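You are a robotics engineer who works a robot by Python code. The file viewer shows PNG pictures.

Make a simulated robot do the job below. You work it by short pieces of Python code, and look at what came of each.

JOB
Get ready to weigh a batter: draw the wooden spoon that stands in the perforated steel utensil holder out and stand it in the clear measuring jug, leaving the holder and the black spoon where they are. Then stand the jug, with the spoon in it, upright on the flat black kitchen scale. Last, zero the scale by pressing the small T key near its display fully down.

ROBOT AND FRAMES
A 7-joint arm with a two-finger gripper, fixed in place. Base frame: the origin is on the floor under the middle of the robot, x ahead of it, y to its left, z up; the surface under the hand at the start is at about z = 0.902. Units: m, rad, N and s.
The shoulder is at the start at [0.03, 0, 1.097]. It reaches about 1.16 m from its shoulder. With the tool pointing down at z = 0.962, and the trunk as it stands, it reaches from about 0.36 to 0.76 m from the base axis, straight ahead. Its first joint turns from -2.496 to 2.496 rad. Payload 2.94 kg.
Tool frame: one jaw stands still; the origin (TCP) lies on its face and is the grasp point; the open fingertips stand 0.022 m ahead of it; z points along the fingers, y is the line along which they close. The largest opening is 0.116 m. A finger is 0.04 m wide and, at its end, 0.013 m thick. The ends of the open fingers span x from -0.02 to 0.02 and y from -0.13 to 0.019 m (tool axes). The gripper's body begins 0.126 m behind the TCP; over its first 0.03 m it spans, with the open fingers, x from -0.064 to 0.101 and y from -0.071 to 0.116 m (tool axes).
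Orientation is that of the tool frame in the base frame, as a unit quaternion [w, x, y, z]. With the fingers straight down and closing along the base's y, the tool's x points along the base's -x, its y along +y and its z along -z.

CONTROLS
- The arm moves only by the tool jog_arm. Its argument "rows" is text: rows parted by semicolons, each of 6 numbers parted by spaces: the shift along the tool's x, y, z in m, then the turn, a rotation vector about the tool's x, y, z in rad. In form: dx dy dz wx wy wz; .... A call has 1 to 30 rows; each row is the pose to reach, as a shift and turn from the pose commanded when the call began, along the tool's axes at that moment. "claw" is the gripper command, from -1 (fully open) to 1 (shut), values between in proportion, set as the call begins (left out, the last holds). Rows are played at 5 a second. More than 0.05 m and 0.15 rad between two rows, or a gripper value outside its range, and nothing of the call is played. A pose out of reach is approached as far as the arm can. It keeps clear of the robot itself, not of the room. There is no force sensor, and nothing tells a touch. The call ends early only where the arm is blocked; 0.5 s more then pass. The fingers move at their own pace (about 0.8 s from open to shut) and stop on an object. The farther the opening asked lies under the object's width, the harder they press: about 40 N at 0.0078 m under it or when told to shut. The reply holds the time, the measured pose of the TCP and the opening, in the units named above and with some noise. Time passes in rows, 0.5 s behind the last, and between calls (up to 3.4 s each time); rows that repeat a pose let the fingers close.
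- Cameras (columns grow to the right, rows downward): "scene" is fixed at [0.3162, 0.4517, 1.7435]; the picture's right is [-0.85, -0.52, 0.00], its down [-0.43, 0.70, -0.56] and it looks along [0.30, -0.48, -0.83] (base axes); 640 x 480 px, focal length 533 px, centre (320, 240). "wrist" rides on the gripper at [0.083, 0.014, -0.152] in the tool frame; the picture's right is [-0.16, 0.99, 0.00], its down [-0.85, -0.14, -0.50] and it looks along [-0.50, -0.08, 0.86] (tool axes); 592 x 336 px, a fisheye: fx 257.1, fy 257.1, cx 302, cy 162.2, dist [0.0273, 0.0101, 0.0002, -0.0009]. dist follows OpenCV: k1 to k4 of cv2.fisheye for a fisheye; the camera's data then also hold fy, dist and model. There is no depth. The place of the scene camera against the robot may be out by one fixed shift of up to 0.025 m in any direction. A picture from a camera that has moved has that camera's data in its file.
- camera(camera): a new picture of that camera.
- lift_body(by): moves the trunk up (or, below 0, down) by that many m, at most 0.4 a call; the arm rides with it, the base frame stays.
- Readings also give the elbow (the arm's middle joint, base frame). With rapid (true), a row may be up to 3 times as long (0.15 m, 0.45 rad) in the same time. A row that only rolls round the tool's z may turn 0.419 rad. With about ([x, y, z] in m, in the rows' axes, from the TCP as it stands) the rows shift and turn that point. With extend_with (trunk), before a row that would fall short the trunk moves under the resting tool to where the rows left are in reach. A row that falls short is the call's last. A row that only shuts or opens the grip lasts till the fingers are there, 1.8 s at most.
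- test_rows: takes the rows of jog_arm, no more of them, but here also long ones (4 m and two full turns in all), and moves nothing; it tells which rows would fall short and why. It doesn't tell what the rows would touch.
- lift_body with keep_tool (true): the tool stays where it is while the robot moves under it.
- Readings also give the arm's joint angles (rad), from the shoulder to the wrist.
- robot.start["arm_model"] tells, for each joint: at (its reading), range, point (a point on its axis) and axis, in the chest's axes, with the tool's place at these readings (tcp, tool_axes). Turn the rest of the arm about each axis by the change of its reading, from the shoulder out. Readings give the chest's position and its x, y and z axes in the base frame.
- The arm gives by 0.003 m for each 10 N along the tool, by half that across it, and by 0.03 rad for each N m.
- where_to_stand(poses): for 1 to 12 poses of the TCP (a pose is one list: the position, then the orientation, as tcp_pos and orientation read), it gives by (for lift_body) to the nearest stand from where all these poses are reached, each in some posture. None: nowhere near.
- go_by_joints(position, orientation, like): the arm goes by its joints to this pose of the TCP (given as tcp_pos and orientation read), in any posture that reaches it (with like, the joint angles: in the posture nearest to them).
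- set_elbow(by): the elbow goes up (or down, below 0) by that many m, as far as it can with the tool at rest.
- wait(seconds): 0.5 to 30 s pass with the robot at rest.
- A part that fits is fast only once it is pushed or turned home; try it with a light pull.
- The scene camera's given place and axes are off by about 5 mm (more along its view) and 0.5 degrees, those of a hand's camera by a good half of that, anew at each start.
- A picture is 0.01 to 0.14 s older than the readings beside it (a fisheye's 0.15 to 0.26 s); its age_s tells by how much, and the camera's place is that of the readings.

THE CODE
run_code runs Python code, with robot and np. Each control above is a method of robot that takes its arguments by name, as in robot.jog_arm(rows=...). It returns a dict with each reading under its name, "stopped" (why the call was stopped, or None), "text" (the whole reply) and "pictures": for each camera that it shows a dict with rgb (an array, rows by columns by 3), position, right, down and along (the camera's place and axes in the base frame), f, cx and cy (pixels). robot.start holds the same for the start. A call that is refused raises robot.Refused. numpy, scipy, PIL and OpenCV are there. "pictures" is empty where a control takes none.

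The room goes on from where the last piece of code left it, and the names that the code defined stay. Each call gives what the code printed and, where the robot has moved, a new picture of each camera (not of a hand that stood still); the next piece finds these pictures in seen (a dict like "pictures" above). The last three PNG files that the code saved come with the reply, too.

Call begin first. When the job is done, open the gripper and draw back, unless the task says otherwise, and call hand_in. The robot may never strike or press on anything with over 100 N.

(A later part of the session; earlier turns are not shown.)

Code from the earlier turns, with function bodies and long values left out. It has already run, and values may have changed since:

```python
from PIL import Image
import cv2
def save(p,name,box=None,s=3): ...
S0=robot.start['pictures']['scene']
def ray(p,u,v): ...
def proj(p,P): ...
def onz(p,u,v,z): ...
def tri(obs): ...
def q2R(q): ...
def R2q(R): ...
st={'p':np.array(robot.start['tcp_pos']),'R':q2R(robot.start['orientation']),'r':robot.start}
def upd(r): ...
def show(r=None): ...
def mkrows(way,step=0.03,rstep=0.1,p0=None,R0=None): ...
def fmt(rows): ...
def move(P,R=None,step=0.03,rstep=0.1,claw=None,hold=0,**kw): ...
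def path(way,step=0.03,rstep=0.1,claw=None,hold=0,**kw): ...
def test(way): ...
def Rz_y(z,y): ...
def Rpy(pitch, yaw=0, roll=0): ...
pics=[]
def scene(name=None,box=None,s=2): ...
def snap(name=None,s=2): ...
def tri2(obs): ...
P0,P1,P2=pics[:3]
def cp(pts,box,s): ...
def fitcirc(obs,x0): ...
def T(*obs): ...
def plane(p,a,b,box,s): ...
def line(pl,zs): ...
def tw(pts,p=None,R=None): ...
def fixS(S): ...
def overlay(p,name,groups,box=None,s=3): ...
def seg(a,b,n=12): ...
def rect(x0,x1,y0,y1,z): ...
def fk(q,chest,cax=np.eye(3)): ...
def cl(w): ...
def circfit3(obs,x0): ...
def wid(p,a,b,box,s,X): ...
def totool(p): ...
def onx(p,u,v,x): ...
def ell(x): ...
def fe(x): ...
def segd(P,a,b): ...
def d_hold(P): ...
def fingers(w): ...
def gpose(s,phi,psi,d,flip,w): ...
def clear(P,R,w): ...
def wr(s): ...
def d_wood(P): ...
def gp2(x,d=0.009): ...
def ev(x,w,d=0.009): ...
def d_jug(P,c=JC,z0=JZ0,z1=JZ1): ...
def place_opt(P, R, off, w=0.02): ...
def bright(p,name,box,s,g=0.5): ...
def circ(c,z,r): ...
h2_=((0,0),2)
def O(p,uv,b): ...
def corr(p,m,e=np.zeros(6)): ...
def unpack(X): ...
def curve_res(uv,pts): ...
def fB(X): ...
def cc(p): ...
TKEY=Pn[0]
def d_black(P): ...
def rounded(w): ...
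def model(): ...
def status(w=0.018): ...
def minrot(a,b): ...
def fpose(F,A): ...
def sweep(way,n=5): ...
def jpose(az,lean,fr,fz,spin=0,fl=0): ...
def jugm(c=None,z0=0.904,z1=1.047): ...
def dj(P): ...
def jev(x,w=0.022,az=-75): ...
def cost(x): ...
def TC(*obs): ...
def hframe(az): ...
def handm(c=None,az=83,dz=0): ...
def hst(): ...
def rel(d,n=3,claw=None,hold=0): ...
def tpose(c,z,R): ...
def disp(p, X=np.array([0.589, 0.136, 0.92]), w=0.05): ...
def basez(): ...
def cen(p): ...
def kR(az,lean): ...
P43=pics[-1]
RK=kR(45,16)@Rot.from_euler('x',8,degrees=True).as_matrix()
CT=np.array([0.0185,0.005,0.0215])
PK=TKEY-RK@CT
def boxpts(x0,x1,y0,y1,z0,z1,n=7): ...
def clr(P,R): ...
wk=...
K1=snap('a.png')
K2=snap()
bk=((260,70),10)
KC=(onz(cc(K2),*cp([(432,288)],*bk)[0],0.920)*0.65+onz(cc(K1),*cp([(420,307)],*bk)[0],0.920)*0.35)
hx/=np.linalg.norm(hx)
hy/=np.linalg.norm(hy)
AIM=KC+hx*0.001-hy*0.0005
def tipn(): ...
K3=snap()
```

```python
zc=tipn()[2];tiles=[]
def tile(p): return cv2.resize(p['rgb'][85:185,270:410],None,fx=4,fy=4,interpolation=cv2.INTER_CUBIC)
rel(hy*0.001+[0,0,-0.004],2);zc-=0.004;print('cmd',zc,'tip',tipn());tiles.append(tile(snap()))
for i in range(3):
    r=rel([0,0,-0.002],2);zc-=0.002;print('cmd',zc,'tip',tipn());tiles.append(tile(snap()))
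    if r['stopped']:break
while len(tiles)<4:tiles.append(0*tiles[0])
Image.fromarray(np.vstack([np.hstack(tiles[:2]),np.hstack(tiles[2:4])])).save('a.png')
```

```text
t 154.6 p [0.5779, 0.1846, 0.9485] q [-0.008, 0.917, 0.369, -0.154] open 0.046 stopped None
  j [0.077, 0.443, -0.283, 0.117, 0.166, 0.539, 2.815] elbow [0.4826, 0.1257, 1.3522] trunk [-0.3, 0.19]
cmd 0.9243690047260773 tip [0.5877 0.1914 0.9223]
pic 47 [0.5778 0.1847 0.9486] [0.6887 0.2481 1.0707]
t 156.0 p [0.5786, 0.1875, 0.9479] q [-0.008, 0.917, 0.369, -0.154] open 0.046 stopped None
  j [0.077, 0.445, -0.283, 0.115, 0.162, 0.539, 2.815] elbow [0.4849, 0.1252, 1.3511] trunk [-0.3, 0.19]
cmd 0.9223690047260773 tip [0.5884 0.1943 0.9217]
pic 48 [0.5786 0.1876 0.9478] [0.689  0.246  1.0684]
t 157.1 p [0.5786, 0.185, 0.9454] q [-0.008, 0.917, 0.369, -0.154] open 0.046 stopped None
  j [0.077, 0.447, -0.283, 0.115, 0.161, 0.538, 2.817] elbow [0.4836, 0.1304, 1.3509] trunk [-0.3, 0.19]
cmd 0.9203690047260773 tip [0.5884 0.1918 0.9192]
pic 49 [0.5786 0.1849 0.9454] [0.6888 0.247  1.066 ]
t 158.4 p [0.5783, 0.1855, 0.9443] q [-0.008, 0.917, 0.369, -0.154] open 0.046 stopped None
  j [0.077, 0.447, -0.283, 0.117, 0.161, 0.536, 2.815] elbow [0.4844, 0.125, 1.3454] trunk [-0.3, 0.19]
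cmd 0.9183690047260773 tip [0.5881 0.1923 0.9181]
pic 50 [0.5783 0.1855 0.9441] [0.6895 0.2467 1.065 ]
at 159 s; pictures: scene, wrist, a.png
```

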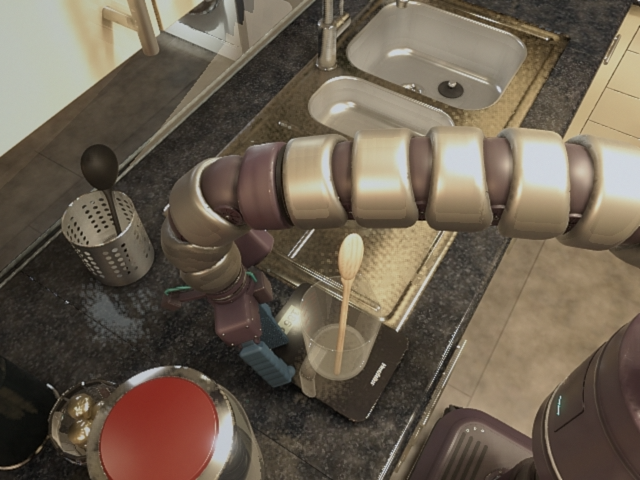

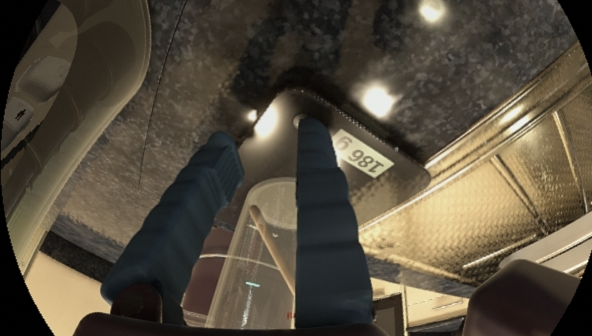

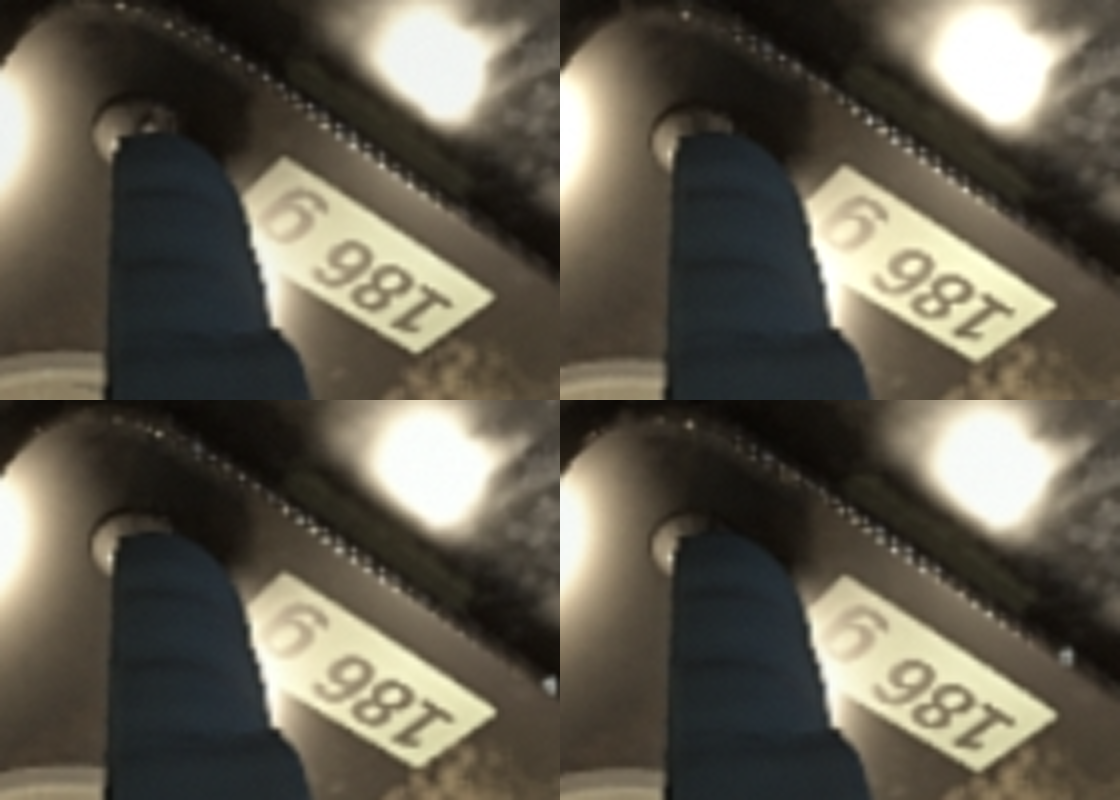

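```python
tiles=[tile(pics[-1])]
for i in range(2):
    r=rel([0,0,-0.002],2);zc-=0.002;print('cmd',zc,'tip',tipn());tiles.append(tile(snap()))
    if r['stopped']:break
while len(tiles)<4:tiles.append(0*tiles[0])
Image.fromarray(np.vstack([np.hstack(tiles[:2]),np.hstack(tiles[2:4])])).save('a.png')
def dcen(p):
    g=p['rgb'][125:185,345:400].astype(float);m=(g[...,1]>170)&(g[...,1]-g[...,2]>15);yy,xx=np.nonzero(m);return np.array([xx.max()+345,yy.max()+125,xx.mean()+345,yy.mean()+125])
for q in pics[46:]:print(q['tcp'][2],q['position'][2],dcen(q))
```

```text
t 159.5 p [0.5785, 0.1855, 0.9442] q [-0.008, 0.917, 0.369, -0.154] open 0.046 stopped None
  j [0.075, 0.449, -0.281, 0.115, 0.159, 0.538, 2.815] elbow [0.485, 0.1275, 1.347] trunk [-0.3, 0.19]
cmd 0.9163690047260773 tip [0.5883 0.1923 0.918 ]
pic 51 [0.5785 0.1855 0.9442] [0.6894 0.2466 1.0646]
t 160.5 p [0.5785, 0.1855, 0.9441] q [-0.008, 0.916, 0.369, -0.154] open 0.046 stopped None
  j [0.075, 0.449, -0.281, 0.113, 0.159, 0.538, 2.815] elbow [0.485, 0.1275, 1.347] trunk [-0.3, 0.19]
cmd 0.9143690047260773 tip [0.5883 0.1923 0.9179]
pic 52 [0.5785 0.1855 0.9441] [0.6894 0.2465 1.0647]
0.9546 1.0729 [393.     168.     365.0566 147.8699]
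0.9486 1.0707 [392.     172.     364.5162 151.5952]
0.9478 1.0684 [393.     174.     364.0947 153.6734]
0.9454 1.066 [392.     175.     364.1776 155.0158]
0.9441 1.065 [392.     176.     364.3272 155.8606]
0.9442 1.0646 [392.     177.     364.7176 156.4168]
0.9441 1.0647 [393.     177.     364.4097 156.5804]
at 161 s; pictures: scene, wrist, a.png
```

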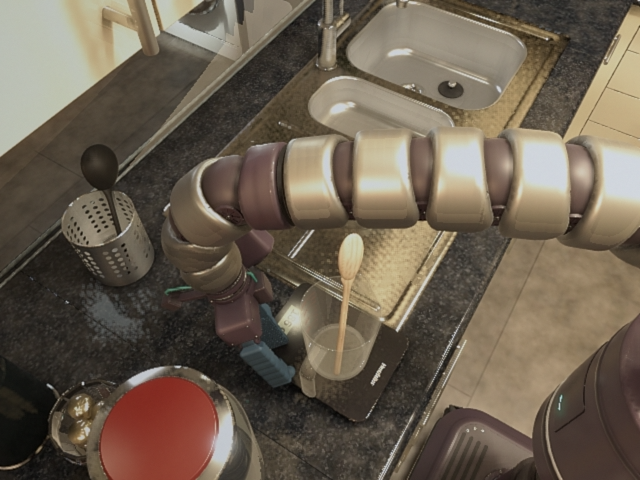

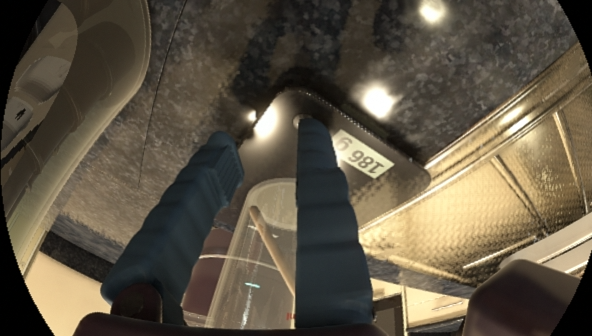

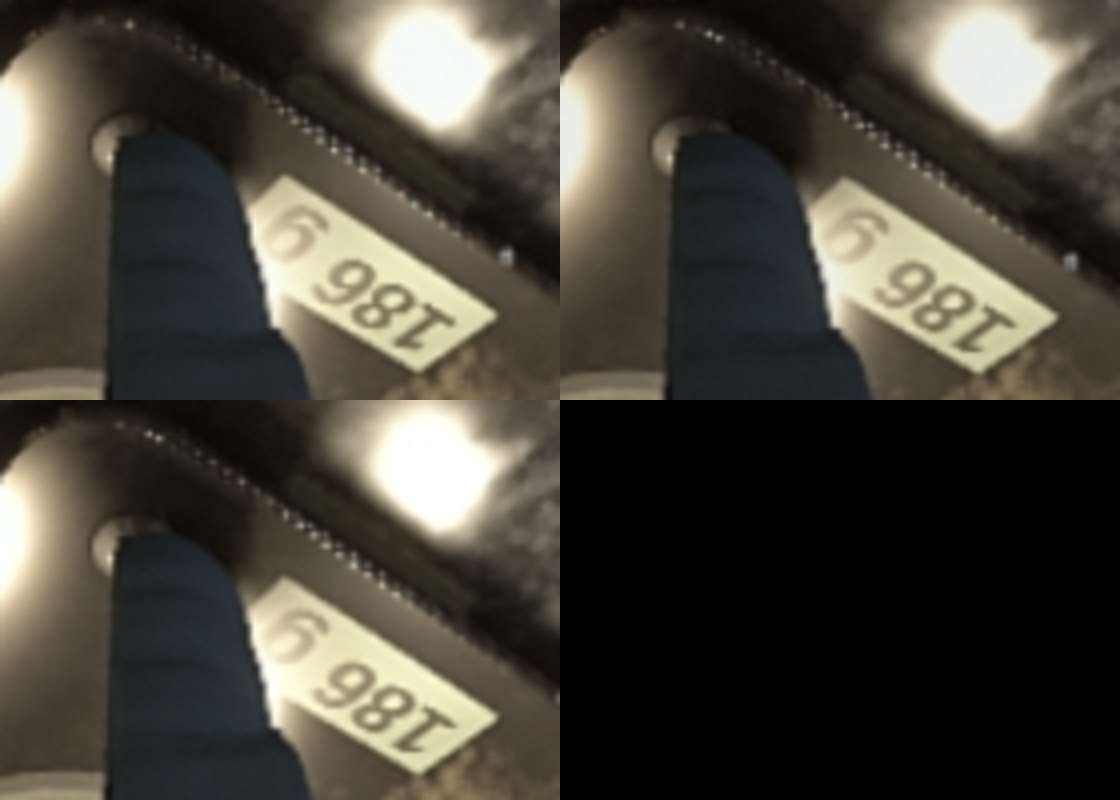

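```python
rel([0,0,0.03],6)
upd(robot.wait(seconds=1.0))
K4=snap()
save(K4,'a.png',(240,50,440,190),5)
```

```text
t 162.6 p [0.5791, 0.1859, 0.9706] q [-0.008, 0.917, 0.369, -0.153] open 0.046 stopped None
  j [0.07, 0.431, -0.278, 0.117, 0.18, 0.55, 2.808] elbow [0.4774, 0.1275, 1.3675] trunk [-0.3, 0.19]
pic 53 [0.5789 0.1859 0.9703] [0.6892 0.246  1.0906]
at 164 s; pictures: scene, wrist, a.png
```

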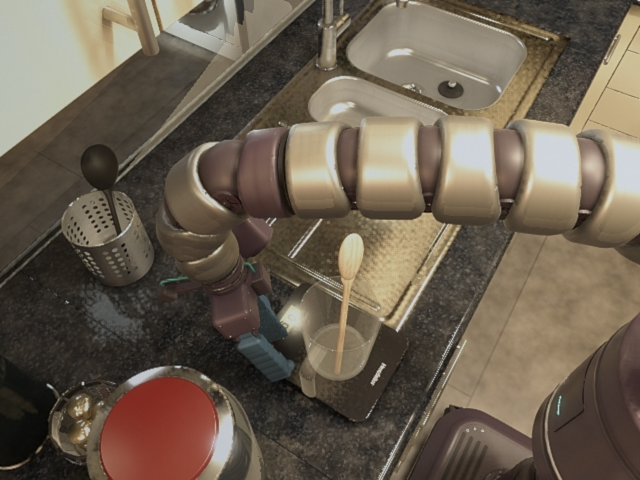

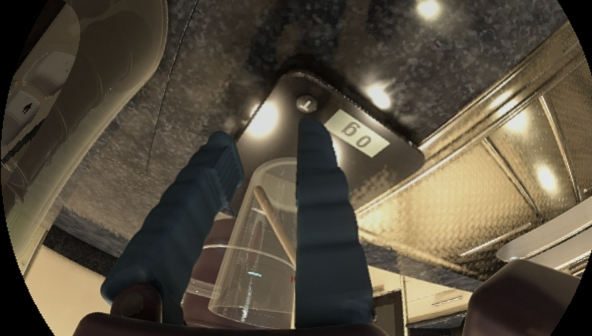

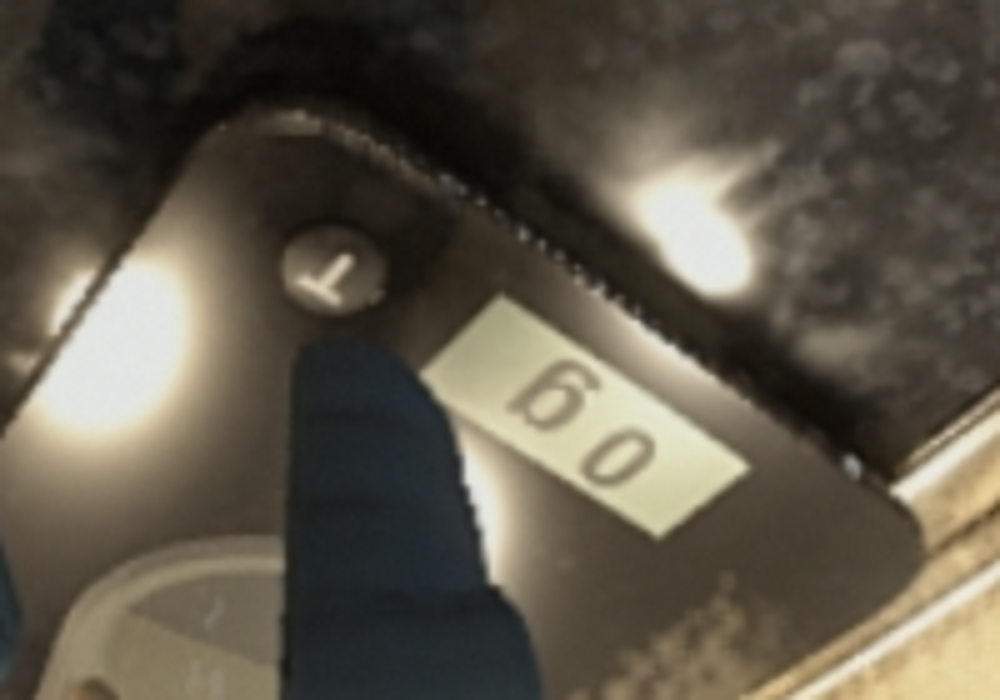

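```python
wb=[(np.array([0.586,0.192,1.035]),kR(45,3)),(np.array([0.575,0.192,1.095]),kR(45,0)),(np.array([0.525,0.18,1.135]),kR(45,0)),(np.array([0.48,0.16,1.21]),kR(45,0))]
print(np.min([clr(P,R) for P,R in sweep(wb,5)],0));test(wb)
path(wb,step=0.014,rstep=0.035)
path([([0.47,0.06,1.23],kR(110,0)),([0.46,-0.02,1.23],kR(180,0))],rstep=0.1,claw=-1)
move([0.44,-0.14,1.23],kR(180,0))
upd(robot.wait(seconds=3))
KF=snap('a.png')
SF=scene('b.png',(230,200,450,440),4)
Image.fromarray(np.hstack([S0['rgb'][120:320,20:220],SF['rgb'][120:320,20:220]])).resize((1200,600),Image.BICUBIC).save('c.png')
```

```text
[0.0239 0.026  0.0637 0.032 ]
every row is in reach
t 169.6 p [0.4781, 0.1581, 1.2094] q [0.0, 0.923, 0.384, 0.002] open 0.046 stopped None
  j [-0.082, 0.106, -0.232, 0.368, 0.452, 0.443, 2.478] elbow [0.269, 0.1305, 1.6096] trunk [-0.3, 0.19]
t 175.7 p [0.4613, -0.0208, 1.2301] q [-0.002, -0.001, 1.0, 0.0] open 0.1163 stopped None
  j [-0.185, 0.065, 0.222, 0.401, -0.447, 0.449, 0.201] elbow [0.2547, -0.0614, 1.625] trunk [-0.3, 0.19]
t 177.3 p [0.4394, -0.1401, 1.2289] q [-0.002, -0.001, 1.0, 0.001] open 0.1163 stopped None
  j [0.005, 0.056, 0.305, 0.393, -0.609, 0.468, -0.005] elbow [0.2276, -0.1399, 1.6177] trunk [-0.3, 0.19]
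pic 54 [ 0.4393 -0.14    1.229 ] [ 0.3581 -0.1256  1.3813]
at 181 s; pictures: scene, wrist, a.png, b.png, c.png
```

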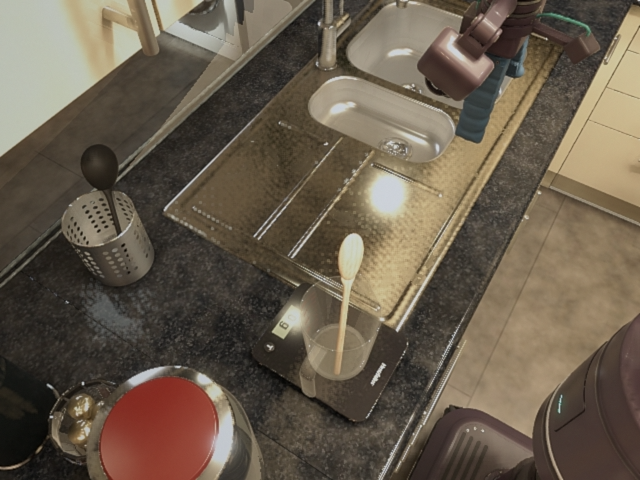

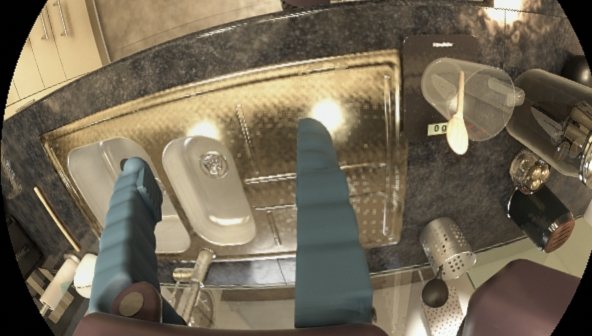

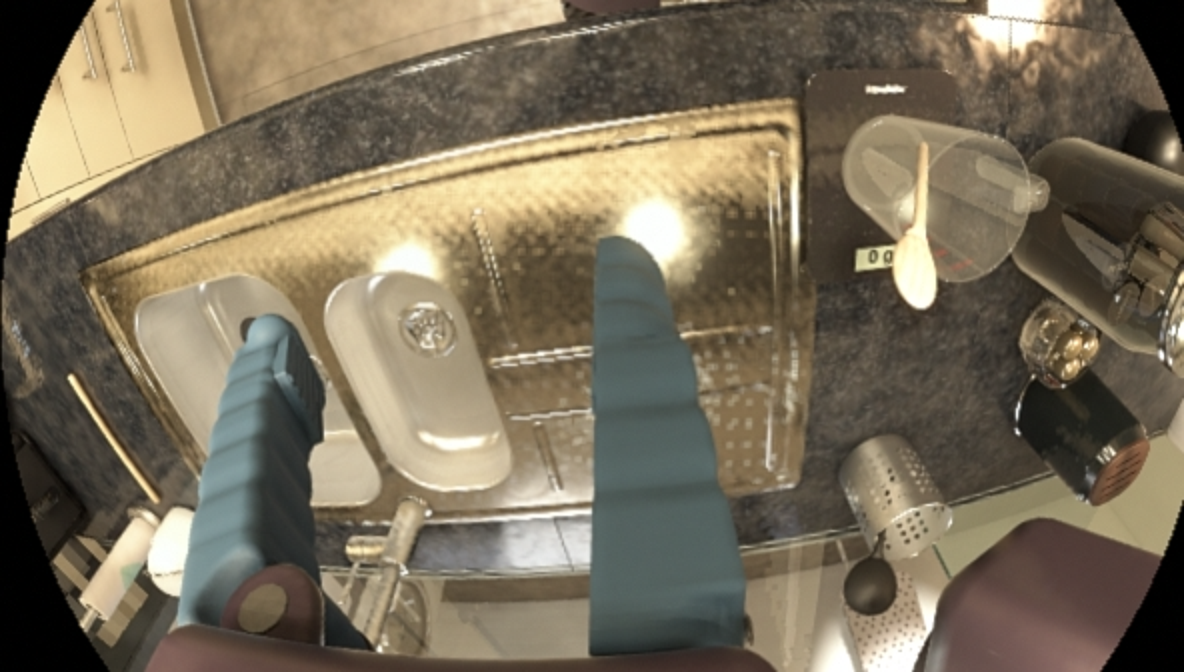

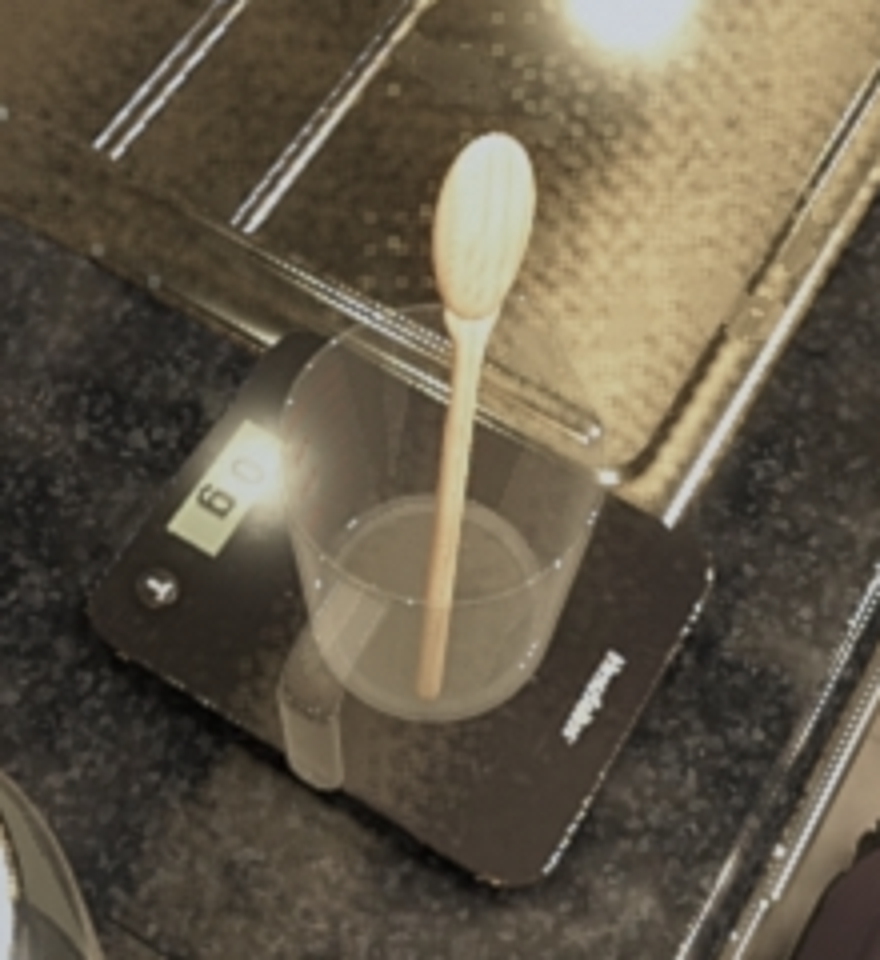

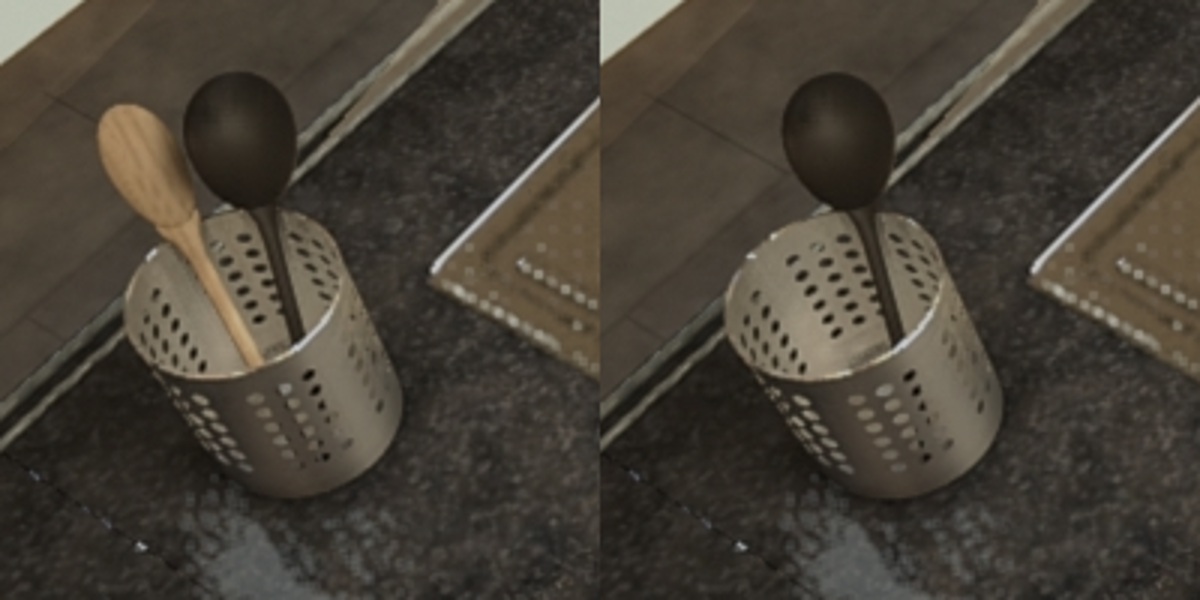

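Request:
hand_in()

```text
Handed in.
```

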